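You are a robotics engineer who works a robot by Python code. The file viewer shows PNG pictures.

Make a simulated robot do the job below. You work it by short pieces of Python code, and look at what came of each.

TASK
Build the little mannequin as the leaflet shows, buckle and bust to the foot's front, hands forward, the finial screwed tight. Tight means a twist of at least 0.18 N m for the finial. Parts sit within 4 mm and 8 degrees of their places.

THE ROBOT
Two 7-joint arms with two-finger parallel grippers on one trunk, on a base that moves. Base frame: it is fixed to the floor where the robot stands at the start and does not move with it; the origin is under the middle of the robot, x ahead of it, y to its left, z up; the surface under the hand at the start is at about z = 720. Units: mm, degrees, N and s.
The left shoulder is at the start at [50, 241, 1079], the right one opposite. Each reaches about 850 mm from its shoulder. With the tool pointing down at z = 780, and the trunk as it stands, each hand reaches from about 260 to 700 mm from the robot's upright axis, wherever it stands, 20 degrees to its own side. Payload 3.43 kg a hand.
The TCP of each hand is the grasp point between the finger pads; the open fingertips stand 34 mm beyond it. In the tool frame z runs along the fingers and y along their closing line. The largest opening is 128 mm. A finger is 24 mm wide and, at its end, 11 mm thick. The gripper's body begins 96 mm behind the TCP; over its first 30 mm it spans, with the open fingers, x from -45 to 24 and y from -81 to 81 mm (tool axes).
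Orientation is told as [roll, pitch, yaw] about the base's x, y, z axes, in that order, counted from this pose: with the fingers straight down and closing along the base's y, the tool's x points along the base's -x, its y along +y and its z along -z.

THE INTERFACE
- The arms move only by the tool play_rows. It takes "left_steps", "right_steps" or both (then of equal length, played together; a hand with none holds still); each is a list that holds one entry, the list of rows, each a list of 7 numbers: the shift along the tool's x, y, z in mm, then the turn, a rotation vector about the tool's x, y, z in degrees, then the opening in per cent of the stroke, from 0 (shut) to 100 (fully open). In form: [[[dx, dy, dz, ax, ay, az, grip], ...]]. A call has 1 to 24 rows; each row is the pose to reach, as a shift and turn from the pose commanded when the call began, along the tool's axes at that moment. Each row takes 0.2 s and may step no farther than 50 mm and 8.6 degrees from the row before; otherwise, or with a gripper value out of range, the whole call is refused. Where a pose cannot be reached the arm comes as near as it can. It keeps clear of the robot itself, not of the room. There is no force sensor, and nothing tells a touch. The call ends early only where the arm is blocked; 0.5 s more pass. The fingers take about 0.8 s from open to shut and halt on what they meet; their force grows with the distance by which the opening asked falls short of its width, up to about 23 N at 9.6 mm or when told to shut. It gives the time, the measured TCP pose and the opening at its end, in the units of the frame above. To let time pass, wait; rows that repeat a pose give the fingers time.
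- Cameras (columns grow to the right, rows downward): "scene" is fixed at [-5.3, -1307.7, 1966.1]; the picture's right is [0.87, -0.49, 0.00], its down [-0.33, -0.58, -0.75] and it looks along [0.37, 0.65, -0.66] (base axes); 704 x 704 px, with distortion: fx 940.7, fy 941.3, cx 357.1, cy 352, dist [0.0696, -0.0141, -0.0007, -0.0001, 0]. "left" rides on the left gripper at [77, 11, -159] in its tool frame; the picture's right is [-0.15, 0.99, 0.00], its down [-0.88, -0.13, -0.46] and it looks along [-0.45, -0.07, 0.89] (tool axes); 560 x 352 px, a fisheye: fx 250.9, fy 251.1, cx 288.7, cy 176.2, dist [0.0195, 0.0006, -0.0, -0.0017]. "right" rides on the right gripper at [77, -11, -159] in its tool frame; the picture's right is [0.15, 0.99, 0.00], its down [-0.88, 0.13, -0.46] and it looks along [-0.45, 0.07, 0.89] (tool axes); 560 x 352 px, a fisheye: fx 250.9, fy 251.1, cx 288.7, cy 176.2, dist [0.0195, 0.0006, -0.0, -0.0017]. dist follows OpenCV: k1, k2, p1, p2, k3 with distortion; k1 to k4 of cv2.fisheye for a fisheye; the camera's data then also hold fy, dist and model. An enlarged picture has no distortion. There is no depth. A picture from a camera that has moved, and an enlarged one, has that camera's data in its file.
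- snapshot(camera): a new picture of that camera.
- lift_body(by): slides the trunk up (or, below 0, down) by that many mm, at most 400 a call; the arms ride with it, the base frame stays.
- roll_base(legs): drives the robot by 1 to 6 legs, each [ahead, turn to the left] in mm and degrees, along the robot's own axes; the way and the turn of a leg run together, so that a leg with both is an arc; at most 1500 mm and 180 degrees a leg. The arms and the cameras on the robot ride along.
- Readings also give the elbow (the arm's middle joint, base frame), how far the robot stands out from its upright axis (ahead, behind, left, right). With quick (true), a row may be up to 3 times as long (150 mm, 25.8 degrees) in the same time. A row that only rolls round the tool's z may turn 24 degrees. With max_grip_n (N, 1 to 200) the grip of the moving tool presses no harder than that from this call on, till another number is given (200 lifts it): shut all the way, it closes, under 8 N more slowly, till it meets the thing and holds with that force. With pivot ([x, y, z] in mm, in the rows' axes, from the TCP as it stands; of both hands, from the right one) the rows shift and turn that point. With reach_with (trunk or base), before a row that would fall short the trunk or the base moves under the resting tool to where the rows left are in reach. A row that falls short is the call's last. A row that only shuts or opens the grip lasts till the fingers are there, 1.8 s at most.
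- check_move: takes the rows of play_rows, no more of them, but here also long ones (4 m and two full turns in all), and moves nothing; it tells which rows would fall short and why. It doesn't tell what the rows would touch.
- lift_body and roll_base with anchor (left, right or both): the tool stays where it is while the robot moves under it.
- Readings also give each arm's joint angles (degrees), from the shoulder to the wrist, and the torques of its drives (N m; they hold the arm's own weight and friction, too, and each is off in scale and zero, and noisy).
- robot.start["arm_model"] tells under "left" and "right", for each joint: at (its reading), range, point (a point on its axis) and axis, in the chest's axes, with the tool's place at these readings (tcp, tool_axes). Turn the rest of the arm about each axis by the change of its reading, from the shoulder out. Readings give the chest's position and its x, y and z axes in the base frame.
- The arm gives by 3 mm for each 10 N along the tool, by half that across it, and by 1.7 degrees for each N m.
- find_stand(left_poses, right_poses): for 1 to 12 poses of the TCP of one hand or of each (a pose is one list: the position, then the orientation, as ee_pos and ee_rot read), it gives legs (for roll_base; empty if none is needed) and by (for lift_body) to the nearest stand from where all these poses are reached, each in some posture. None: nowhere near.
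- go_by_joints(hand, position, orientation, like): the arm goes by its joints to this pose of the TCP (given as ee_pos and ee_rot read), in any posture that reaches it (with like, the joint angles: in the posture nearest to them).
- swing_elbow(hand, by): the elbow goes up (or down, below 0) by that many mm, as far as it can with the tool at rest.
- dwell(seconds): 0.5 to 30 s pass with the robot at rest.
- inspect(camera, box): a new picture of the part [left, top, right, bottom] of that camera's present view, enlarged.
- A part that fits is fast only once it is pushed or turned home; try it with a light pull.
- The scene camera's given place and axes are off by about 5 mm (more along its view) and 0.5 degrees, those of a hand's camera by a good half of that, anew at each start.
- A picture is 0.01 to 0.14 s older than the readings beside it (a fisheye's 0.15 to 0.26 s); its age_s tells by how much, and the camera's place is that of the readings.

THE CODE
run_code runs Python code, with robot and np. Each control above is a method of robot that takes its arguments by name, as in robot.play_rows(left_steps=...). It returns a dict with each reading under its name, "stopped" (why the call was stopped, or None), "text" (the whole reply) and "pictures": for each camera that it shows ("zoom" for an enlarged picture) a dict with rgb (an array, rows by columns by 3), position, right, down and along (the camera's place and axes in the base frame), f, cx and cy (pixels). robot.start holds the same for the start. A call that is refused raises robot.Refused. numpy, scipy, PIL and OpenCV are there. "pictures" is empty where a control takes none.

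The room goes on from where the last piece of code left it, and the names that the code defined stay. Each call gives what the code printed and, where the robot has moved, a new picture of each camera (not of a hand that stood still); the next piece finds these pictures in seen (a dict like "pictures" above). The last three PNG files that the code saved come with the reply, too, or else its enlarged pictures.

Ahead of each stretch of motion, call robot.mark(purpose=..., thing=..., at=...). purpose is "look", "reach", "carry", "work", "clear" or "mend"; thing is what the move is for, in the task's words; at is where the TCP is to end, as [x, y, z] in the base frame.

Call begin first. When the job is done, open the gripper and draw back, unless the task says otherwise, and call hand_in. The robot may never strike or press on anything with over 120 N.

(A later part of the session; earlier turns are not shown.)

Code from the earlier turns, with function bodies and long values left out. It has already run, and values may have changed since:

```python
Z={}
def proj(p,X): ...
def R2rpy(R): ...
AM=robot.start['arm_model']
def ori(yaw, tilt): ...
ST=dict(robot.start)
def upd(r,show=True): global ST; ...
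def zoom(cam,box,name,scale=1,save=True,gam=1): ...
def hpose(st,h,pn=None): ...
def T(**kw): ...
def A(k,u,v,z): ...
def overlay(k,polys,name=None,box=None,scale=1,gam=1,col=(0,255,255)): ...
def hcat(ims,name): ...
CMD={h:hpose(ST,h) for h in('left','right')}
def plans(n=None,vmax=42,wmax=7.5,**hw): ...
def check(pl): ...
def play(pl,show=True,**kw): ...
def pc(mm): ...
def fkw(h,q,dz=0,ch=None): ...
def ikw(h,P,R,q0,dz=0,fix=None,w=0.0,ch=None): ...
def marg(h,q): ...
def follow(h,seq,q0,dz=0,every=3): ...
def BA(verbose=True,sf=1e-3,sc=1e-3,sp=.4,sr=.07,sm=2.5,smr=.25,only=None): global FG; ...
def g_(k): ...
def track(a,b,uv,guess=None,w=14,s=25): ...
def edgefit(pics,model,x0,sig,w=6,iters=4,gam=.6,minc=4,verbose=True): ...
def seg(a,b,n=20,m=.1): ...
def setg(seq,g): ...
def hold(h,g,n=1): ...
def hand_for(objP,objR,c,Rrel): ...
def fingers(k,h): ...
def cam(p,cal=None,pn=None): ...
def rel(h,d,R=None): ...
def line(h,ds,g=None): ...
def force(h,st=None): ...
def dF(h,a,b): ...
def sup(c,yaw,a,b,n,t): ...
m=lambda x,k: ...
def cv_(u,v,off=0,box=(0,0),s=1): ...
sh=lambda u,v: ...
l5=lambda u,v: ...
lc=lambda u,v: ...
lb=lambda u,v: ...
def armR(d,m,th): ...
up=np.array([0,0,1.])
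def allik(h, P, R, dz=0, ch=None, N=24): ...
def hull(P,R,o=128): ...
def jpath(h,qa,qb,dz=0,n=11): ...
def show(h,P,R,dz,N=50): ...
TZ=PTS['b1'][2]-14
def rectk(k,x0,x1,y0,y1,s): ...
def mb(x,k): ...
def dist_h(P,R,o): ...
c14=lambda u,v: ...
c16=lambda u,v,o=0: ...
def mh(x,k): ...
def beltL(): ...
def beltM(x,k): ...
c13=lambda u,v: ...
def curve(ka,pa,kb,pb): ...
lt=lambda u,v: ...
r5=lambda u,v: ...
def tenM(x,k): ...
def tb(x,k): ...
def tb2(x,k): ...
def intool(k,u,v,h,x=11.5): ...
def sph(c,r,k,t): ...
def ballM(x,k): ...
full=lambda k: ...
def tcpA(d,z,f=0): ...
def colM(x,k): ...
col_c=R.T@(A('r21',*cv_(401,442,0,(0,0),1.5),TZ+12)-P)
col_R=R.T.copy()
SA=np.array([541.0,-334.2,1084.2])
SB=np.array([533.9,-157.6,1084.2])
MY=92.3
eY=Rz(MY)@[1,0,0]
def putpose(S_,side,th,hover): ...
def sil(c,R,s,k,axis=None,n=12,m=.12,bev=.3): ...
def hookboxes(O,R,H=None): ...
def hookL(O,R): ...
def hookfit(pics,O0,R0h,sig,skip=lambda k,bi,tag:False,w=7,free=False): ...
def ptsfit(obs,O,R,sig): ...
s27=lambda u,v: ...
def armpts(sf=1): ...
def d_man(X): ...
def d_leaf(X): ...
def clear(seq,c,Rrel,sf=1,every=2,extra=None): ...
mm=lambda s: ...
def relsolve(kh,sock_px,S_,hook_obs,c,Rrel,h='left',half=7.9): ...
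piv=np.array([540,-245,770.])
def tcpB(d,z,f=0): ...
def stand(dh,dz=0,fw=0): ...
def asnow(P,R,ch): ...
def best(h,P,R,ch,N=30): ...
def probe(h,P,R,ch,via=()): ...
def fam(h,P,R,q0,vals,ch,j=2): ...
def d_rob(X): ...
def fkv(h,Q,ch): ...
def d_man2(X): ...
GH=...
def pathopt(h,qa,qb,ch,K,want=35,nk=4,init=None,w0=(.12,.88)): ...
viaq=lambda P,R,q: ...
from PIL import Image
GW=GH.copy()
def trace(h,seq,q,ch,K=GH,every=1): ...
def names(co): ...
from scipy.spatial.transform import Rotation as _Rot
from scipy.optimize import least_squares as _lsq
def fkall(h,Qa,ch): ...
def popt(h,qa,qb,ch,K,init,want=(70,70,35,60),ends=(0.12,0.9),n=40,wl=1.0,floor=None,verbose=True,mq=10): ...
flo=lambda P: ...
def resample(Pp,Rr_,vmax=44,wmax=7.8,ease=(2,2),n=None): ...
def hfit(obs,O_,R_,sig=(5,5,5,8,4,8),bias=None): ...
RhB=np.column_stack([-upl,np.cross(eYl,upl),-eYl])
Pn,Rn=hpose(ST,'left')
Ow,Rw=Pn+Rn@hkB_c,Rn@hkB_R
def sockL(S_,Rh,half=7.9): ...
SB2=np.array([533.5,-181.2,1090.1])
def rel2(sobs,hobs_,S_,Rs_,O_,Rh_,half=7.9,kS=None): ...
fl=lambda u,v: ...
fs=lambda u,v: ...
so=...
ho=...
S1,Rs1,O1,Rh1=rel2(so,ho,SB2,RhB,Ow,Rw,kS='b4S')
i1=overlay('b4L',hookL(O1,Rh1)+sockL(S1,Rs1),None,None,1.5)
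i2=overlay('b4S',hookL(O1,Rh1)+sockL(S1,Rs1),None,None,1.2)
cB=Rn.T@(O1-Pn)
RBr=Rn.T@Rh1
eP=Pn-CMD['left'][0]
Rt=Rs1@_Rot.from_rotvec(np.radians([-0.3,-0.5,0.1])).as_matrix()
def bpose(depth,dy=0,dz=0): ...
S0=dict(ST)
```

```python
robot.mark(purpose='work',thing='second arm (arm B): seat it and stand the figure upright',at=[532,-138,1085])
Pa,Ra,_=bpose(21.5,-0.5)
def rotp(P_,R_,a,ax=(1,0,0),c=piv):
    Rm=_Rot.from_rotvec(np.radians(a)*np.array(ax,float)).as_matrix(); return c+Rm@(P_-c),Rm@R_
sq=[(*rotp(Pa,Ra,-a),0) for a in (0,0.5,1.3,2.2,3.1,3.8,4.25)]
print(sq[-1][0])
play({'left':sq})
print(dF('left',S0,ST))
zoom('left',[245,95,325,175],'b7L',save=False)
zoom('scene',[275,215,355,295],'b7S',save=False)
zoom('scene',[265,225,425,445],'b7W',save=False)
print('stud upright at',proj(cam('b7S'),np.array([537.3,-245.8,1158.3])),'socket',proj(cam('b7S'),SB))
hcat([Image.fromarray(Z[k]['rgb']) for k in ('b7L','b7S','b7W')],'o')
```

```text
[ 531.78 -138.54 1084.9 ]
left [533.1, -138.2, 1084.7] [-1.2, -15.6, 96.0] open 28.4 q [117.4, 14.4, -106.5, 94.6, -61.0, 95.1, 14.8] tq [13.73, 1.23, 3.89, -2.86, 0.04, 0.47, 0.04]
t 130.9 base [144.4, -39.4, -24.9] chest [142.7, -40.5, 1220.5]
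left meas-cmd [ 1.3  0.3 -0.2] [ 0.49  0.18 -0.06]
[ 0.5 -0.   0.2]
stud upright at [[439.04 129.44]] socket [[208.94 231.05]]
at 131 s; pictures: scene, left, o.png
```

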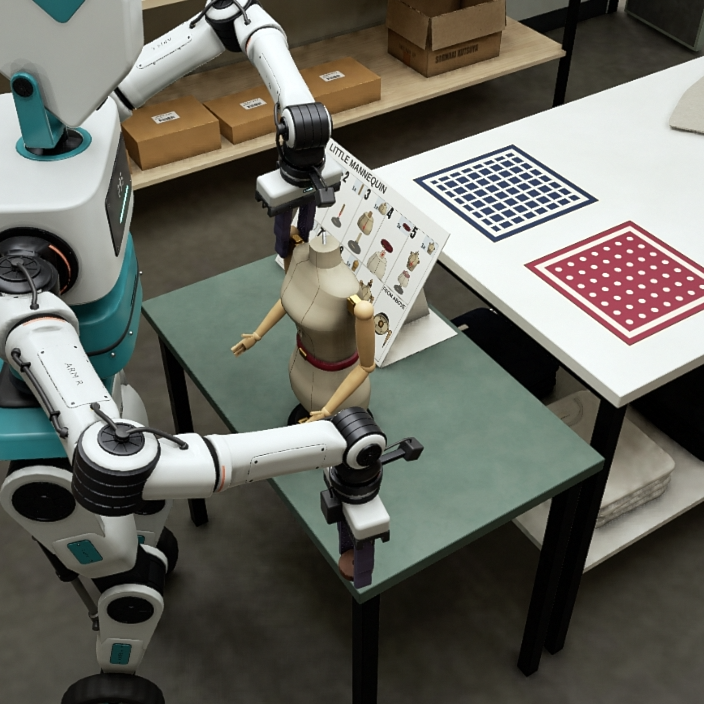

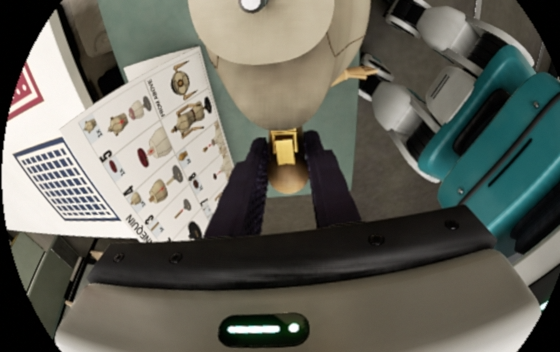

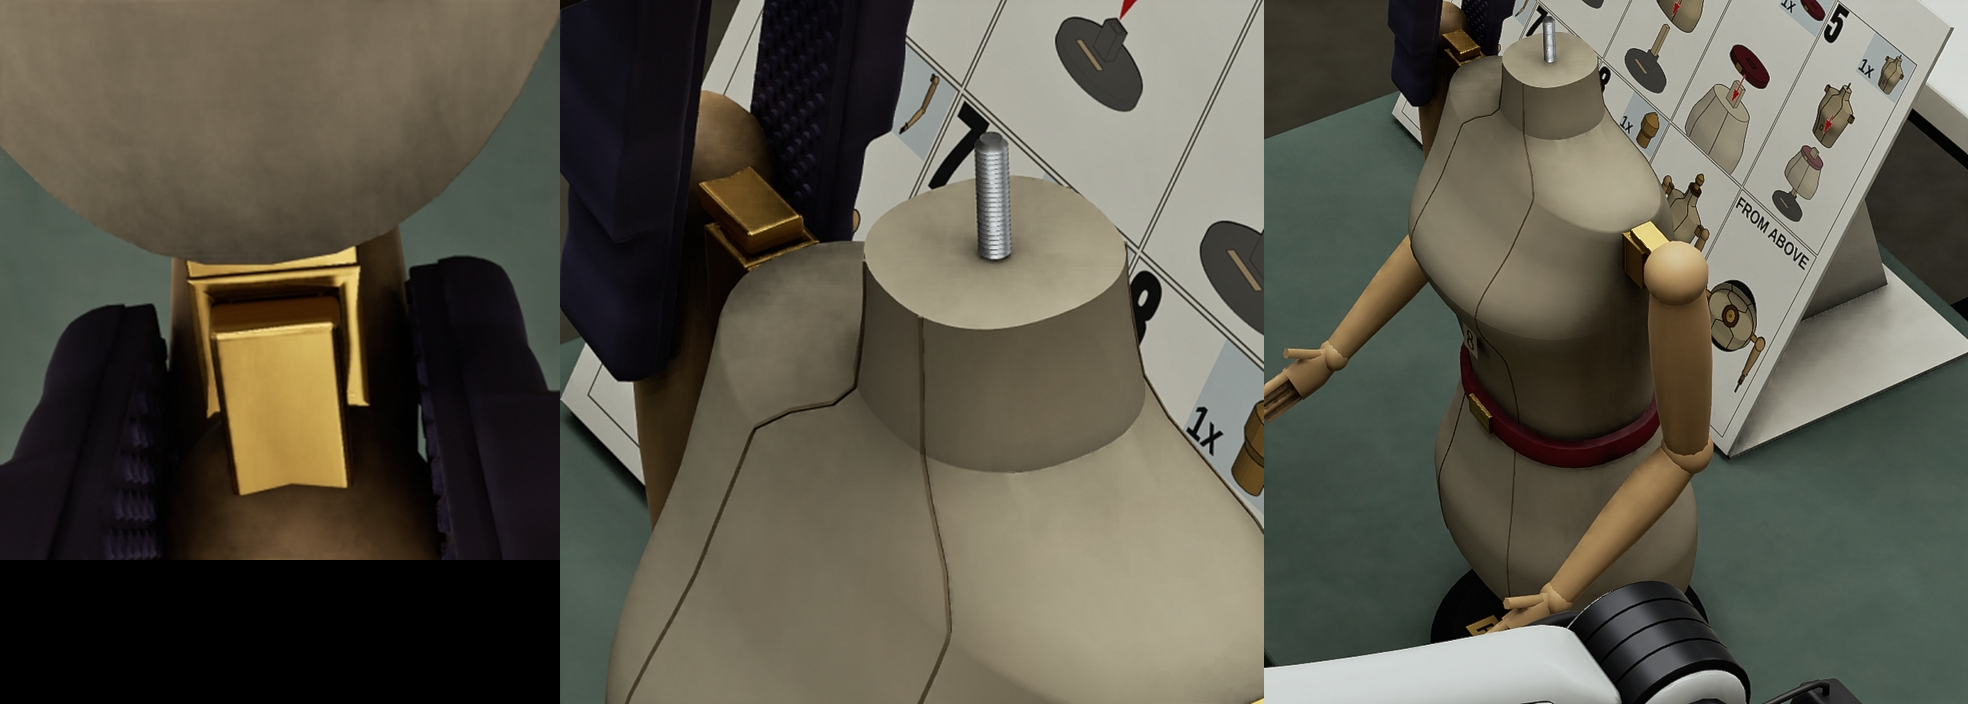

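```python
robot.mark(purpose='clear',thing='second arm (arm B)',at=[532,-138,1085])
play({'left':hold('left',pc(62),1)})
upd(robot.dwell(seconds=0.5),False)
zoom('left',[245,95,325,175],'b8L',save=False)
zoom('scene',[275,215,355,295],'b8S',save=False)
zoom('scene',[225,215,425,445],'b8W',save=False)
hcat([Image.fromarray(Z[k]['rgb']) for k in ('b8L','b8S','b8W')],'o')
```

```text
left [533.4, -137.9, 1084.5] [-1.1, -15.3, 96.0] open 62.1 q [118.0, 14.4, -107.5, 94.8, -60.5, 94.0, 14.4] tq [13.67, 0.48, 4.16, -3.68, 0.05, 0.44, -0.02]
t 131.6 base [144.4, -39.4, -24.9] chest [143.2, -39.4, 1222.7]
left meas-cmd [ 1.6  0.6 -0.4] [ 0.18  0.25 -0.03]
at 132 s; pictures: scene, left, o.png
```

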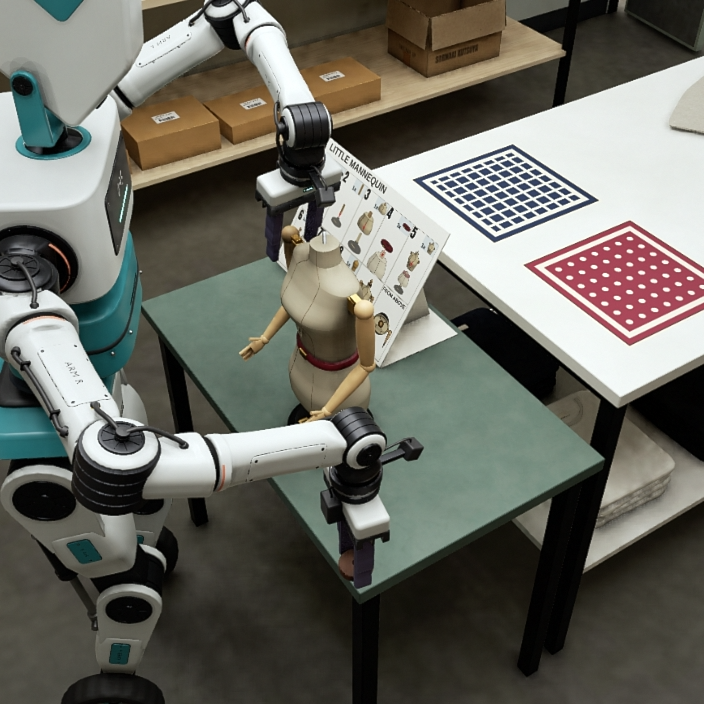

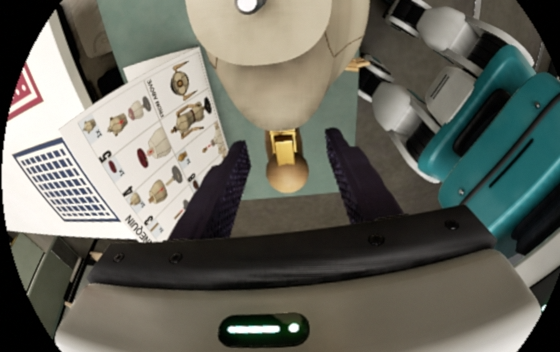

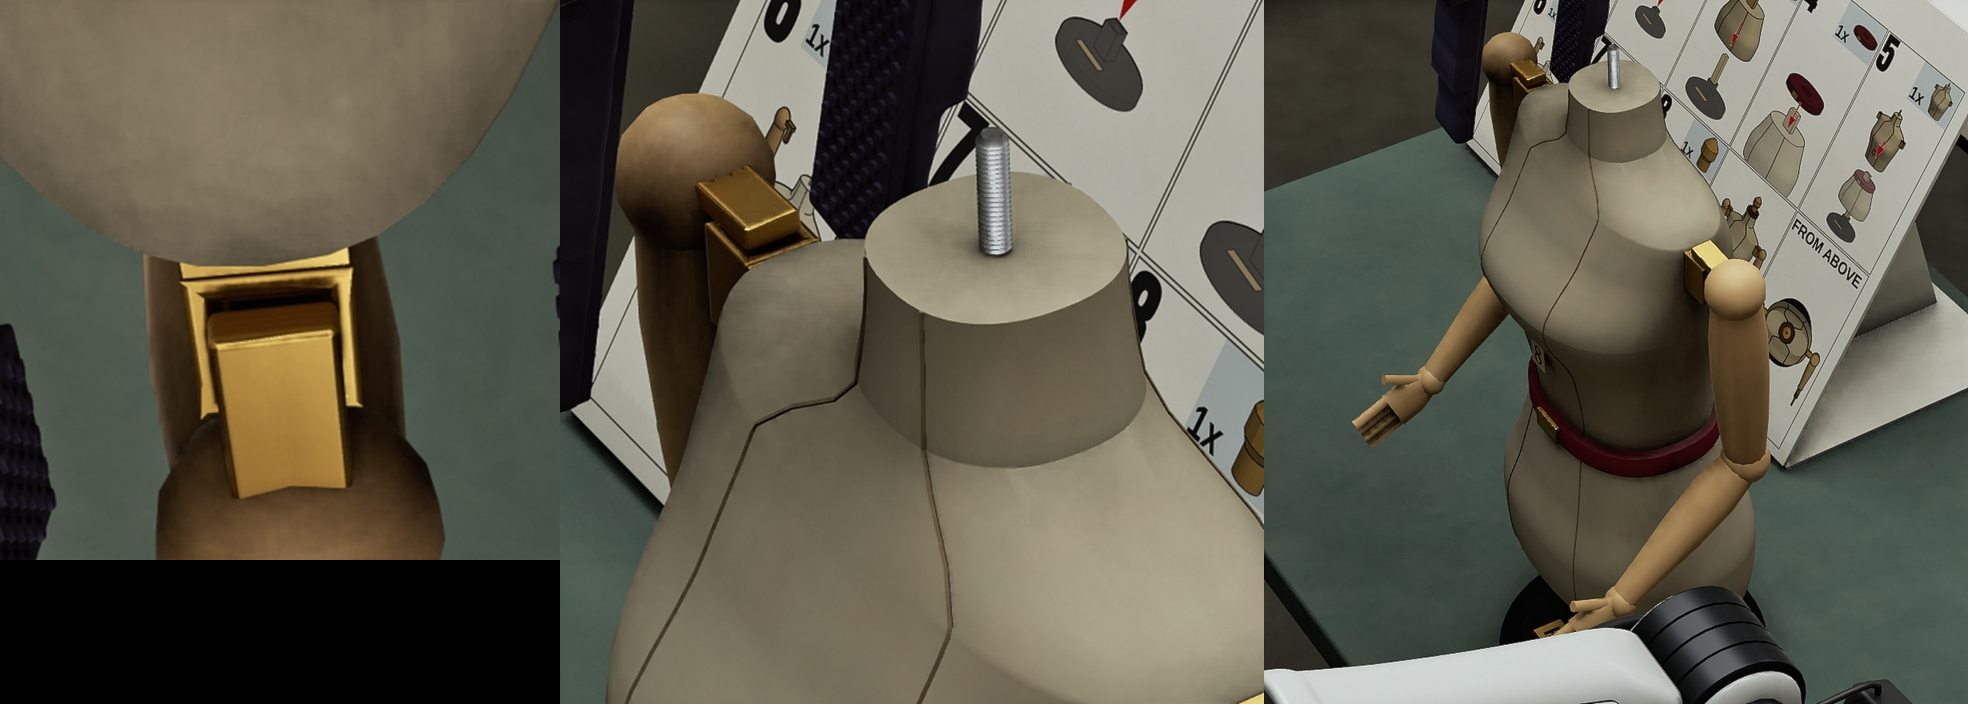

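```python
zoom('left',[225,-0,285,40],'b8N',save=False)
print(Z['b8N']['rgb'].shape)
hcat([Image.fromarray(Z[k]['rgb']) for k in ('b8N','b1F','b2F')],'o')
print([k for k in Z if 'fin' in k or k=='r14f'])
print(A('b8S',432,135,1158.3),A('b8S',435,248,1132))
```

```text
(560, 560, 3)
['l3fin', 's3fin', 'r3fin', 'r5fin', 'r14f']
[ 535.46 -246.8  1158.3 ] [ 537.12 -243.58 1132.  ]
at 132 s; pictures: o.png
```

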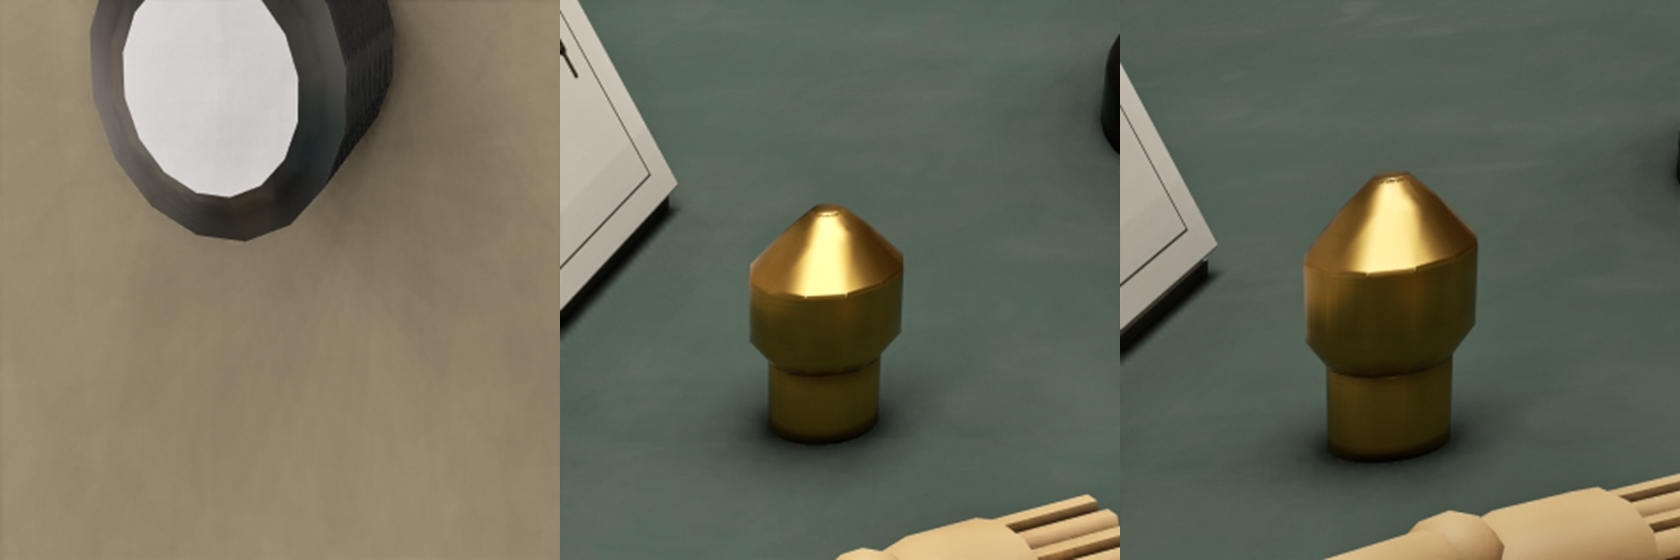

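```python
print('stud',T(b8N=(211,75),b8S=(432,135)))
print('fin top',T(b1F=(267,210),b2F=(271,177)))
hcat([Image.fromarray(Z[k]['rgb']).resize((480,480)) for k in ('l3fin','s3fin','r5fin','r14f')],'o')
def ring(c,r,z,n=24,ph=0): 
    a=np.linspace(0,2*np.pi,n+1)+ph; return np.c_[c[0]+r*np.cos(a),c[1]+r*np.sin(a),np.full(n+1,z)]
for k in ('l3fin','s3fin','r5fin','r14f','b1F','b2F'):
    print(k,Z[k]['rgb'].shape,proj(cam(k),np.array([621.8,-52.5,762])))
```

```text
stud (array([ 536.9, -244.8, 1156.7]), [0.4, 0.4])
fin top (array([622.5, -52.2, 760.5]), [0.1, 0.1])
l3fin (560, 560, 3) [[287.25 316.43]]
s3fin (704, 704, 3) [[352.18 255.41]]
r5fin (560, 560, 3) [[266.98 227.04]]
r14f (560, 560, 3) [[306.87 150.9 ]]
b1F (560, 560, 3) [[270.58 201.65]]
b2F (560, 560, 3) [[276.77 166.3 ]]
at 132 s; pictures: o.png
```

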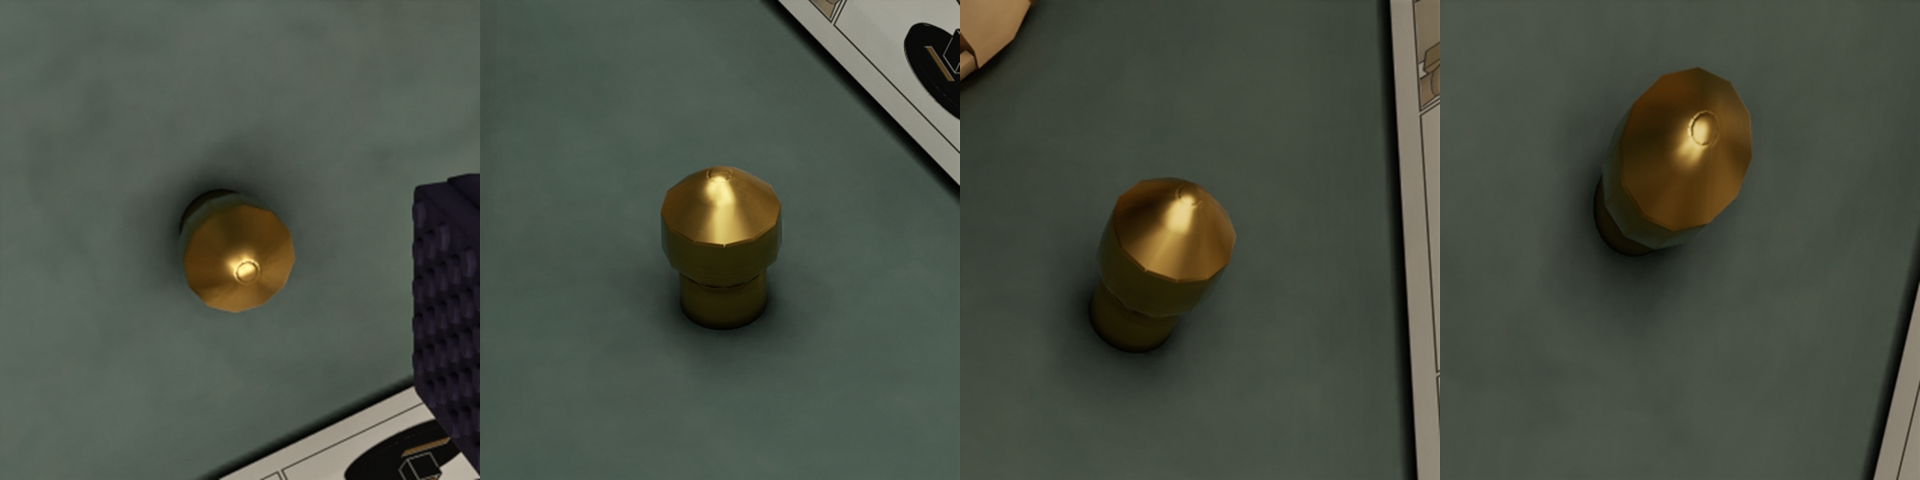

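```python
print(T(b1F=(267,210),b2F=(271,177),l3fin=(247*7/6,271*7/6),s3fin=((720-480)*704/480,174*704/480),r14f=((1703-1440)*7/6,128*7/6)))
FN=np.array([622.3,-52.3])
for (u,v) in [(202*7/6,303*7/6),(235*7/6,312*7/6),(263*7/6,306*7/6),(285*7/6,285*7/6),(294*7/6,257*7/6),(288*7/6,229*7/6),(268*7/6,208*7/6)]:
    p=A('l3fin',u,v,749.5)[:2]-A('l3fin',239*7/6,257*7/6,749.5)[:2]; print(np.linalg.norm(p).round(1),np.degrees(np.arctan2(p[1],p[0])).round(0)%30,end='; ')
print()
for (u,v) in [(245,296),(287,295)]:
    p=A('b1F',u,v,749.5)[:2]-FN; print(np.linalg.norm(p).round(1),np.degrees(np.arctan2(p[1],p[0])).round(0)%30,end='; ')
FP=[(9.2,0),(9.2,13),(13,18),(13,30),(2.4,41.2)]
def finL(c,z0,ph=0): return [ring(c,r,z0+z,12 if r>10 else 24,np.radians(ph)) for r,z in FP]
hcat([overlay('b1F',finL(FN,TZ),None,[160,170,380,470],2.4),overlay('b2F',finL(FN,TZ),None,[160,150,380,480],2.2),overlay('l3fin',finL(FN,TZ),None,[180,190,380,390],3)],'o')
```

```text
(array([622.3, -51.8, 760.8]), [0.1, 0.3, 0.4, 0.4, 0.2])
15.7 0.0; 15.6 6.0; 16.0 4.0; 15.5 4.0; 14.8 4.0; 14.6 7.0; 14.9 9.0; 
13.0 3.0; 13.8 7.0;
at 132 s; pictures: o.png
```

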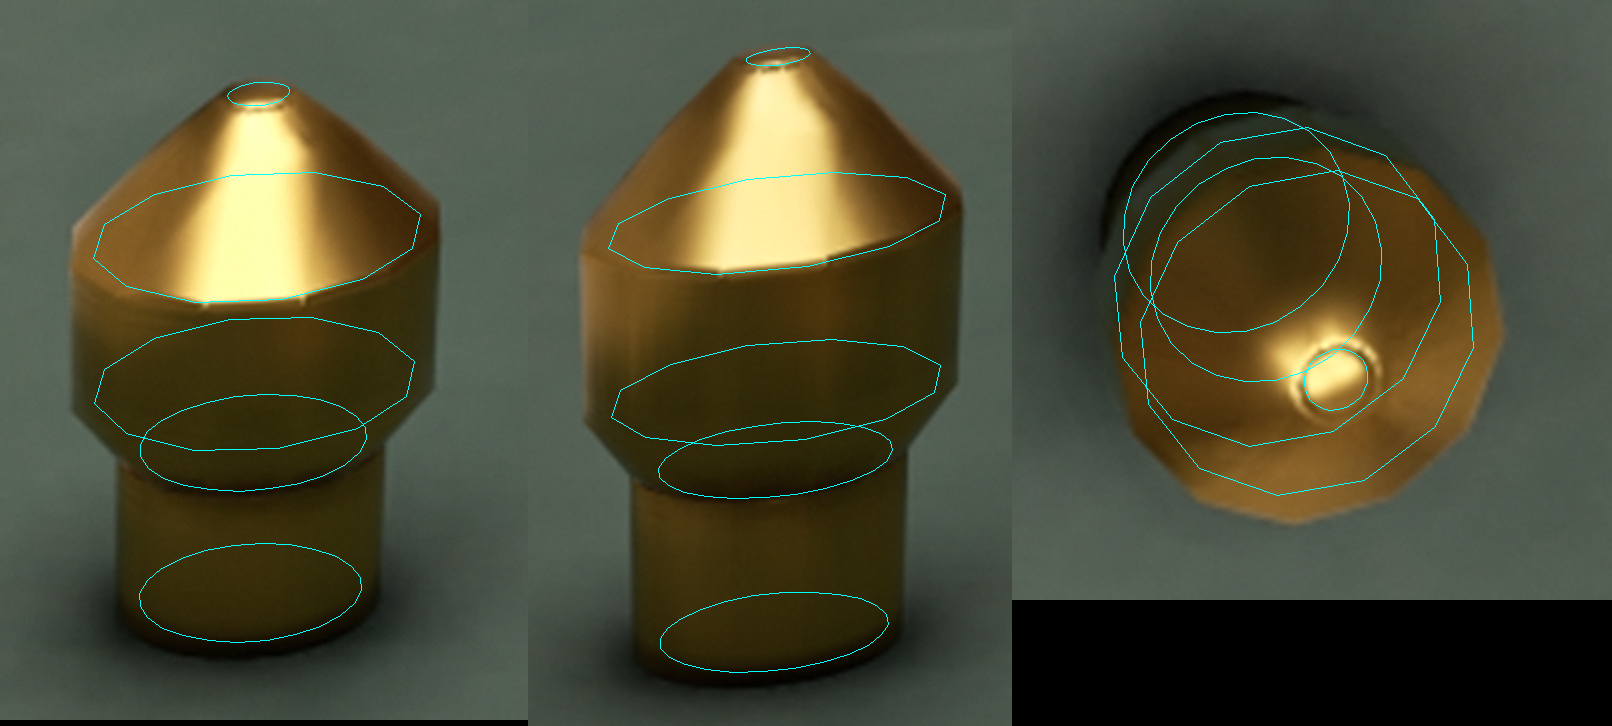

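```python
FN=np.array([622.4,-52.1]); FP=[(11,0),(11,13),(15,18),(15,30),(3,41.5)]
STUD=np.array([536.9,-245.0,1157.3])
chN=(np.array(ST['chest position']),np.array(ST['chest axes']).T)
qn=np.array(ST['left_joint angles'])
def famq(h,P_,R_,qi,q3s):
    q=qi.copy()
    for a in q3s:
        q[2]=a
        q,e=ikw(h,P_,R_,q,ch=chN,fix=(2,a)) if False else ikfix(h,P_,R_,q,a)
        J=fkall(h,q[None],chN)[2][0]
        print(q.round(),'e%.1f'%e,'m',round(marg(h,q)),'el',J[3].round())
def ikfix(h,P_,R_,q,a):
    def rs(x):
        qq=np.insert(x,2,a); Pp,Rr_,_=fkall(h,qq[None],chN)
        return np.r_[Pp[0]-P_,200*_Rot.from_matrix(R_.T@Rr_[0]).as_rotvec()]
    s=_lsq(rs,np.delete(q,2)); return np.insert(s.x,2,a),np.sqrt(2*s.cost)
print('screw L'); famq('left',np.array([537,-245,1200.]),ori(96,0),qn,[-140,-125,-110,-95,-80])
print('pick L'); famq('left',np.array([622,-52,762.]),ori(96,0),qn,[-140,-125,-110,-95,-80,-65])
qr=np.array(ST['right_joint angles'])
print('collar R'); famq('right',np.array([537,-245,1200.]),ori(-130,0),np.array([120,20,-98,90,-90,100,0.]),[-140,-125,-110,-95,-80,-65])
print(qr,ST['right_elbow'],AM['right']['range'])
```

```text
screw L
[ 149.  -10. -140.   72.  -13.   79.  -17.] e0.0 m 7 el [ 416.   27. 1475.]
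[ 141.   -2. -125.   72.  -30.   83.   -6.] e0.0 m 21 el [ 463.   46. 1455.]
[ 132.    3. -110.   72.  -46.   90.    2.] e0.0 m 25 el [ 503.   53. 1424.]
[122.   5. -95.  72. -59.  98.   9.] e0.0 m 17 el [ 533.   51. 1385.]
[112.   4. -80.  72. -72. 107.  13.] e0.0 m 8 el [ 553.   40. 1341.]
pick L
[  93.   25. -140.   92.  -88.   41.    6.] e0.0 m 7 el [ 601.  146. 1223.]
[  84.   33. -125.   92.  -98.   52.    5.] e0.0 m 22 el [ 598.  183. 1184.]
[  74.   37. -110.   92. -106.   62.    3.] e0.0 m 37 el [ 587.  208. 1145.]
[  64.   39.  -95.   92. -113.   70.   -1.] e0.0 m 45 el [ 572.  223. 1108.]
[  53.   38.  -80.   92. -120.   78.   -4.] e0.0 m 37 el [ 552.  231. 1071.]
[  42.   36.  -65.   92. -127.   85.   -9.] e0.0 m 30 el [ 527.  231. 1035.]
collar R
[ 150.   -3. -140.   78.  -17.   77.  -34.] e0.0 m 7 el [ 250. -321. 1483.]
[ 142.    4. -125.   78.  -33.   82.  -23.] e0.0 m 22 el [ 265. -371. 1459.]
[ 132.    9. -110.   78.  -47.   90.  -14.] e0.0 m 25 el [ 284. -407. 1425.]
[122.  12. -95.  78. -60.  98.  -8.] e0.0 m 17 el [ 305. -429. 1384.]
[112.  11. -80.  78. -71. 108.  -4.] e0.0 m 7 el [ 327. -437. 1339.]
[101.   8. -65.  78. -84. 118.  -1.] e0.0 m -3 el [ 348. -430. 1293.]
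[ 81.8  65.4 -99.1  89.6 -93.4  73.7   8.3] [100.2, -588.4, 1198.5] [[-66.0, 170.0], [-23.0, 147.0], [-147.0, 147.0], [2.0, 144.0], [-164.0, 164.0], [-115.0, 115.0], [-172.0, 172.0]]
at 132 s; pictures: none, as the robot has not moved
```

```python
LEAN=np.eye(3)
fw=np.array([-np.sin(np.radians(MY)),np.cos(np.radians(MY)),0]); print(fw)
ARMP=[]
for S_,s in ((SA,-1),(SB,1)):
    b=S_+s*eY*25.4-up*1.3
    for f_,d_,r_ in [(0,0,15),(0,30,15),(1,60,15),(2,90,14),(2,125,13),(22,140,13),(42,156,12),(62,171,11),(82,186,10),(103,196,15),(124,208,14)]:
        ARMP.append(np.r_[b+fw*f_-up*d_,r_+4])
ARMP=np.array(ARMP)
def d_man2(X):
    return np.minimum(d_man(X),(np.linalg.norm(X[:,None]-ARMP[None,:,:3],axis=2)-ARMP[:,3]).min(1))
RF=ori(110,0); PF=np.array([*FN,TZ+9+33.5])
wl=[(np.array([536,-100,1092.]),ori(97,-13),pc(60)),(np.array([585,-45,1040.]),ori(102,-7),pc(56)),(np.array([618,-40,900.]),ori(108,-1),pc(52)),(PF+[0,0,48],RF,pc(50))]
Rc=ori(-130,0)
Pc,Rc=hand_for(STUD+[0,0,12+9],Rc@col_R,col_c,col_R); print(Pc,R2rpy(Rc),col_R)
wr=[(np.array([410,-570,1030.]),ori(-175,0),0),(np.array([465,-440,1190.]),ori(-152,0),0),(np.array([520,-300,1225.]),ori(-135,0),0),(Pc,Rc,0)]
pl=plans(left=wl,right=wr)
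print(len(pl['left']))
Qs=trace('left',pl['left'],qn,chN,K=GW,every=2)
Qs=trace('right',pl['right'],qr,chN,K=GW,every=2)
rr=check(pl)
```

```text
[-1.   -0.04  0.  ]
[ 536.24 -245.91 1202.18] [   0.    0. -130.] [[ 1.   -0.01 -0.01]
 [-0.01 -1.   -0.  ]
 [-0.01  0.   -1.  ]]
17
0 [ 532. -131. 1087.] [ -1. -15.  96.] [ 119.   16. -107.   97.  -60.   94.   15.] e0.0 m 21 [ 27. 267. 328. 177.]
2 [ 543.  -85. 1088.] [  0. -12.  98.] [ 120.   27. -108.  105.  -62.   92.   15.] e0.0 m 23 [ 30. 256. 330. 167.]
4 [ 570.  -54. 1062.] [  0.  -9. 100.] [ 119.   35. -111.  109.  -67.   88.   13.] e0.0 m 27 [ 33. 217. 304. 176.]
6 [ 593.  -43. 1021.] [ -0.  -6. 103.] [ 115.   40. -114.  110.  -73.   82.   13.] e0.0 m 33 [ 34. 176. 264. 190.]
8 [606. -41. 974.] [ -0.  -3. 105.] [ 110.   41. -117.  110.  -79.   76.   14.] e0.0 m 30 [ 23. 141. 217. 199.]
10 [615. -40. 926.] [ -0.  -2. 107.] [ 105.   41. -120.  108.  -85.   69.   15.] e0.0 m 27 [ 29. 109. 169. 206.]
12 [620. -41. 877.] [ -0.  -1. 109.] [  99.   40. -122.  105.  -90.   63.   17.] e0.0 m 25 [ 31.  81. 121. 209.]
14 [622. -48. 829.] [ -0.  -0. 110.] [  93.   37. -124.  100.  -94.   58.   19.] e0.0 m 23 [ 30.  55.  73. 214.]
16 [622. -52. 810.] [  0.   0. 110.] [  91.   35. -124.   98.  -95.   56.   19.] e0.0 m 23 [ 36.  45.  54. 216.]
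0 [ 389. -607.  889.] [ -0.  -0. 173.] [ 83.  66. -99.  90. -93.  76.   8.] e0.0 m 39 [168. 522. 133. 317.]
2 [ 398. -592.  966.] [ -0.  -0. 179.] [ 91.  66. -95.  95. -90.  86.   5.] e0.0 m 29 [162. 530. 209. 307.]
4 [ 412. -566. 1039.] [   0.    0. -174.] [ 98.  63. -91.  96. -86.  95.   2.] e0.0 m 20 [163. 534. 282. 292.]
6 [ 429. -529. 1106.] [   0.    0. -166.] [104.  57. -88.  95. -81. 103.   0.] e0.0 m 12 [141. 530. 349. 272.]
8 [ 449. -479. 1163.] [   0.    0. -158.] [109.  49. -85.  93. -76. 109.  -0.] e0.0 m 6 [108. 516. 407. 251.]
10 [ 475. -416. 1200.] [   0.    0. -149.] [112.  38. -83.  89. -72. 111.  -1.] e0.0 m 4 [ 96. 489. 444. 235.]
12 [ 504. -345. 1220.] [   0.    0. -140.] [114.  26. -81.  83. -70. 111.  -3.] e0.0 m 4 [ 76. 439. 464. 229.]
14 [ 529. -272. 1217.] [   0.    0. -132.] [114.  15. -81.  78. -70. 109.  -4.] e0.0 m 6 [ 43. 379. 461. 221.]
16 [ 536. -246. 1202.] [   0.    0. -130.] [113.  11. -81.  78. -70. 107.  -4.] e0.0 m 8 [ 46. 353. 446. 217.]
17 rows: every row is in reach
at 132 s; pictures: scene
```

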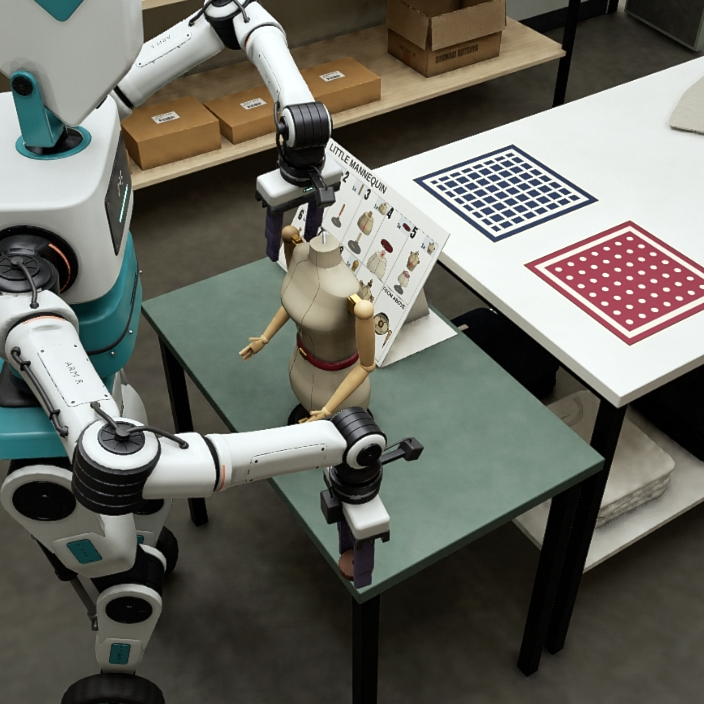

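```python
wl=[(np.array([536,-90,1096.]),ori(97,-13),pc(60)),(np.array([585,-18,1050.]),ori(102,-7),pc(56)),(np.array([616,-22,910.]),ori(108,-1),pc(52)),(PF+[0,0,48],RF,pc(50))]
pl=plans(n=20,left=wl,right=wr)
GO=GH.copy(); GO[:4,1]*=40/33; GO[4:6,1]*=38/25
Qs=trace('left',pl['left']+[(PF,RF)],qn,chN,K=GO,every=2)
rr=check(pl)
if 'every row is in reach' in rr['text']:
    robot.mark(purpose='carry',thing='collar',at=list(np.round(Pc-[0,0,35])))
    play(pl)
    upd(robot.dwell(seconds=0.5),False)
    zoom('right',[245,110,330,195],'c1R',save=False)
    zoom('scene',[295,195,355,255],'c1S',save=False)
    zoom('left',[245,80,325,160],'f1L',save=False)
    hcat([Image.fromarray(Z[k]['rgb']) for k in ('c1R','c1S','f1L')],'o')
```

```text
0 [ 532. -132. 1088.] [ -1. -15.  96.] [ 119.   16. -107.   96.  -60.   94.   15.] e0.0 m 21 [ 18. 277. 328. 177.]
2 [ 536.  -88. 1096.] [  0. -13.  97.] [ 121.   25. -107.  105.  -60.   93.   15.] e0.0 m 22 [ 28. 276. 338. 163.]
4 [ 554.  -50. 1084.] [  0. -11.  99.] [ 121.   35. -109.  110.  -64.   91.   13.] e0.0 m 24 [ 46. 252. 326. 162.]
6 [ 578.  -21. 1061.] [  0.  -8. 101.] [ 120.   42. -112.  113.  -69.   88.   11.] e0.0 m 27 [ 67. 218. 303. 169.]
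8 [ 596.  -18. 1021.] [ -0.  -5. 104.] [ 116.   45. -115.  113.  -75.   83.   12.] e0.0 m 31 [ 55. 182. 263. 182.]
10 [606. -19. 978.] [ -0.  -3. 106.] [ 111.   46. -118.  113.  -80.   76.   13.] e0.0 m 29 [ 45. 152. 220. 191.]
12 [613. -21. 934.] [ -0.  -2. 107.] [ 106.   45. -120.  111.  -86.   70.   14.] e0.0 m 27 [ 46. 124. 177. 197.]
14 [618. -25. 890.] [ -0.  -1. 109.] [ 101.   44. -122.  108.  -90.   65.   16.] e0.0 m 25 [ 45.  98. 133. 202.]
16 [621. -37. 847.] [ -0.  -0. 109.] [  95.   40. -123.  104.  -93.   60.   18.] e0.0 m 24 [ 36.  74.  91. 209.]
18 [622. -50. 814.] [ -0.  -0. 110.] [  91.   36. -124.   99.  -95.   57.   19.] e0.0 m 23 [ 35.  57.  58. 216.]
20 [622. -52. 762.] [  0.   0. 110.] [  84.   33. -125.   92.  -98.   52.   19.] e0.0 m 22 [ 49.  35.   6. 216.]
20 rows: every row is in reach
left [622.2, -50.9, 810.1] [0.1, -0.1, 109.8] open 50.7 q [89.6, 35.9, -123.0, 98.0, -95.4, 57.2, 18.6] tq [13.96, -0.56, 3.98, 0.02, 0.04, -0.01, -0.04]
right [536.6, -246.3, 1201.6] [-0.1, 0.3, -129.9] open 48.4 q [120.1, 12.0, -92.1, 77.5, -61.7, 99.9, -7.6] tq [13.57, 0.73, 7.41, -3.29, -0.08, 0.01, 0.0]
t 137.1 base [144.4, -39.4, -24.9] chest [142.7, -40.2, 1222.5]
left meas-cmd [-0.2  1.2  0.1] [ 0.06  0.13 -0.2 ]
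right meas-cmd [ 0.4 -0.4 -0.6] [ 0.29 -0.12  0.1 ]
at 138 s; pictures: scene, right, left, o.png
```

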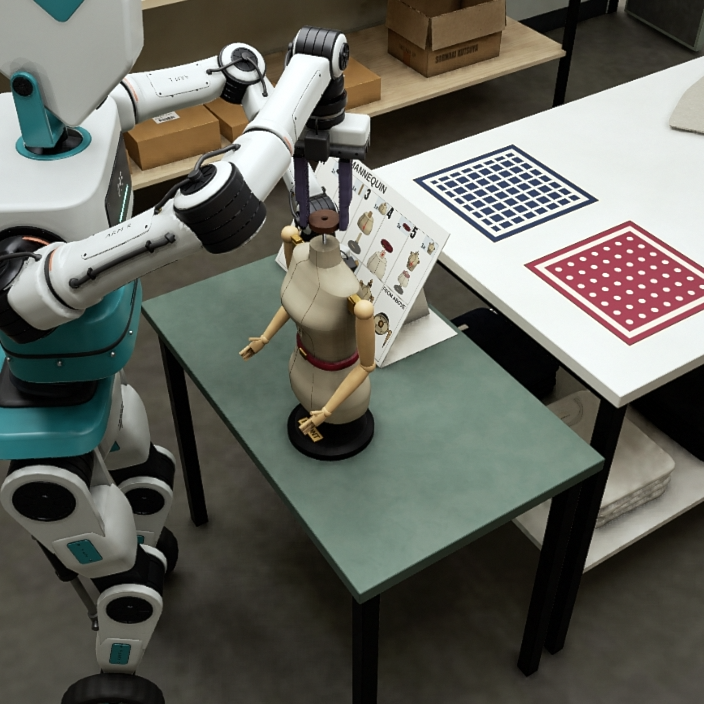

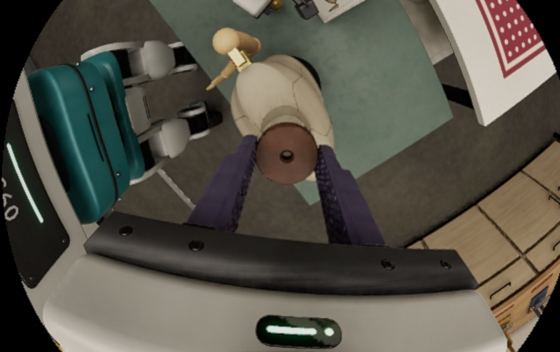

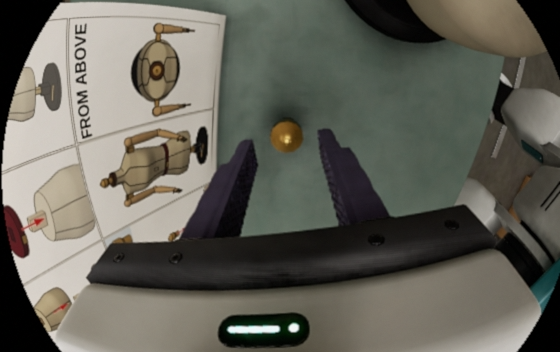

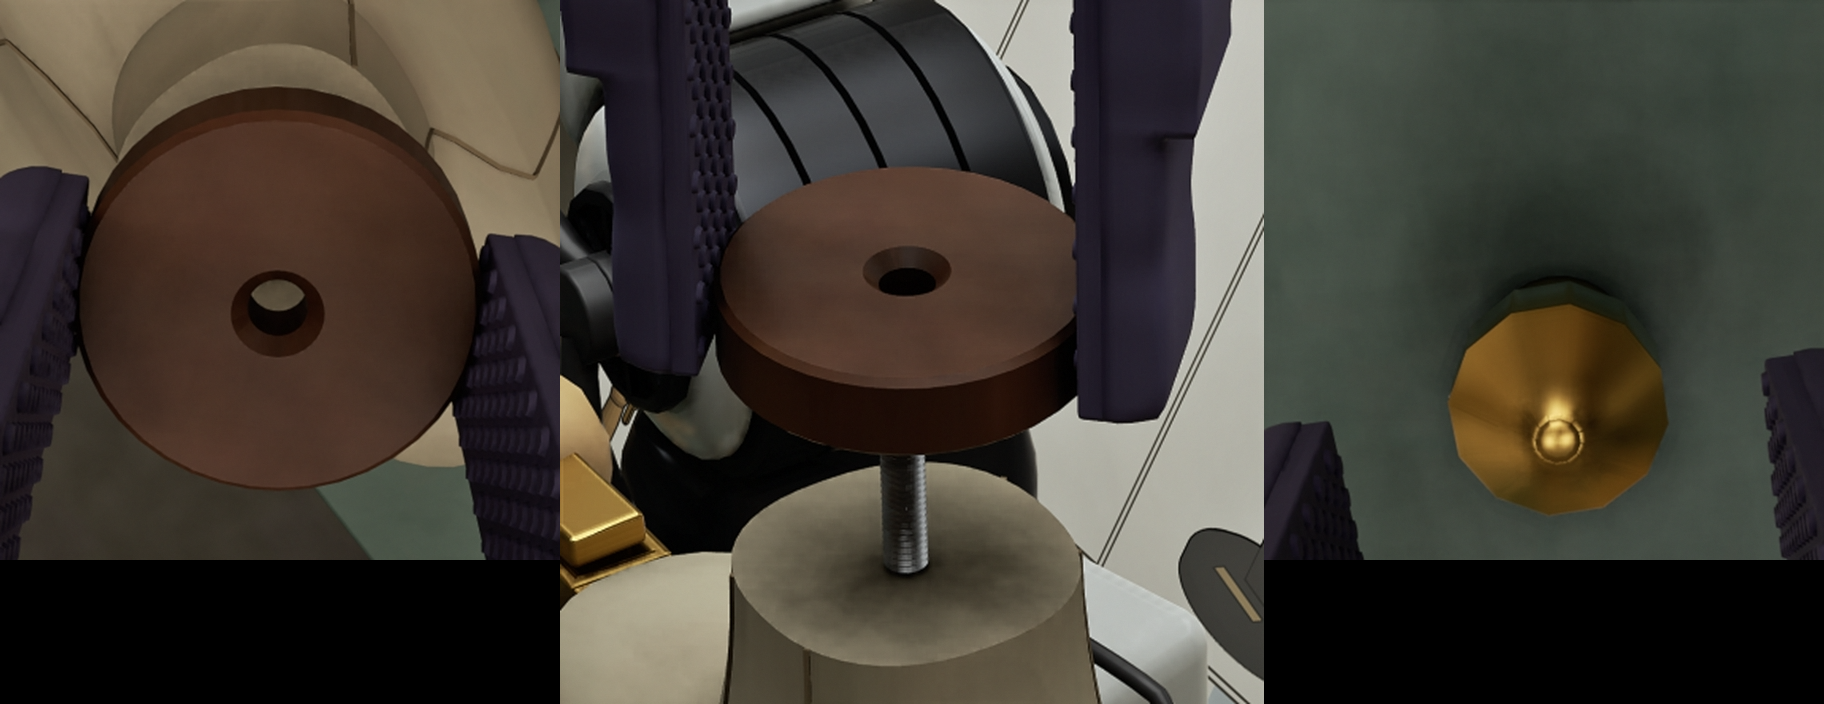

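```python
ct=T(c1R=(278,313.5),c1S=(347,270.5)); print('collar top',ct)
Pn,Rn=hpose(ST,'right'); print('by hand',Pn+Rn@col_c)
arc={'c1R':[(275,43),(200,64),(350,62),(150,107),(400,110)],'c1S':[(172,566),(522,563),(346,666),(240,645),(450,642),(440,479),(250,479)]}
def circfit(arc,x0):
    def rs(x):
        out=[]
        for k,L in arc.items():
            for u,v in L:
                p=A(k,u,v,x[2]); out.append(np.hypot(p[0]-x[0],p[1]-x[1])-x[3])
        return out
    s=_lsq(rs,x0); print(s.x.round(2),np.round(rs(s.x),2)); return s.x
nk=circfit(arc,[537,-245,1131,23])
print('stud base',A('c1S',346,563,nk[2]))
print('finial',A('f1L',294,439,TZ+41.5),A('f1L',294.5,409,TZ+30))
for u,v in [(301,304),(352,318),(391,358),(405,420),(384,470),(339,506),(285,514),(232,496),(196,455),(185,402),(200,350),(243,312)]:
    p=A('f1L',u,v,TZ+30)[:2]-A('f1L',294.5,409,TZ+30)[:2]; print(np.linalg.norm(p).round(1),np.degrees(np.arctan2(p[1],p[0])).round(0)%30,end='; ')
```

```text
collar top (array([ 537.7, -245. , 1178.6]), [0.1, 0.1])
by hand [ 537.28 -245.3  1177.43]
[ 536.48 -245.21 1133.49   22.86] [ 0.28 -0.15  0.25 -0.29 -0.31 -0.05  0.23  0.29 -0.06 -0.24 -0.28  0.35]
stud base [ 536.44 -245.29 1133.49]
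finial [622.37 -50.66 761.02] [622.43 -50.88 749.52]
14.5 8.0; 14.7 10.0; 14.8 10.0; 15.1 5.0; 15.2 6.0; 15.4 5.0; 15.4 6.0; 15.4 7.0; 15.1 7.0; 14.9 8.0; 15.0 8.0; 15.0 8.0;
at 138 s; pictures: none, as the robot has not moved
```

```python
RF=ori(112,0); PF=np.array([622.5,-51.4,TZ+9+33.5])
Pc1=CMD['right'][0]+[-0.8,0,0]
S0=dict(ST)
pl={'right':[(Pc1-[0,0,z],Rc,0) for z in (3,7,11,15,19,23)],
    'left':[(PF+[0,0,z],RF,pc(g)) for z,g in ((43,50),(33,48),(21,46),(10,45),(3,44),(0,44))]}
play(pl)
print(dF('right',S0,ST),dF('left',S0,ST))
zoom('right',[245,110,330,195],'c2R',save=False)
zoom('scene',[295,195,355,255],'c2S',save=False)
zoom('left',[245,115,325,195],'f2L',save=False)
hcat([Image.fromarray(Z[k]['rgb']) for k in ('c2R','c2S','f2L')],'o')
```

```text
right [536.3, -246.4, 1178.1] [-0.1, 0.2, -129.9] open 48.4 q [118.2, 13.0, -93.0, 80.7, -63.2, 97.4, -6.3] tq [14.33, 1.57, 8.22, -3.02, 0.02, 0.02, 0.04]
left [621.7, -50.4, 761.1] [0.3, -0.3, 111.9] open 43.7 q [83.4, 33.3, -123.7, 92.0, -98.1, 53.2, 20.0] tq [12.57, 0.06, 3.71, -0.41, -0.09, -0.13, -0.04]
t 139.5 base [144.4, -39.4, -24.9] chest [142.7, -40.2, 1222.5]
right meas-cmd [ 0.9 -0.5 -1.1] [ 0.22 -0.05  0.1 ]
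left meas-cmd [-0.8  1.  -0.9] [ 0.17  0.39 -0.1 ]
[ 0.2 -0.  -1.1] [-0.4  0.5  2.3]
at 140 s; pictures: scene, right, left, o.png
```

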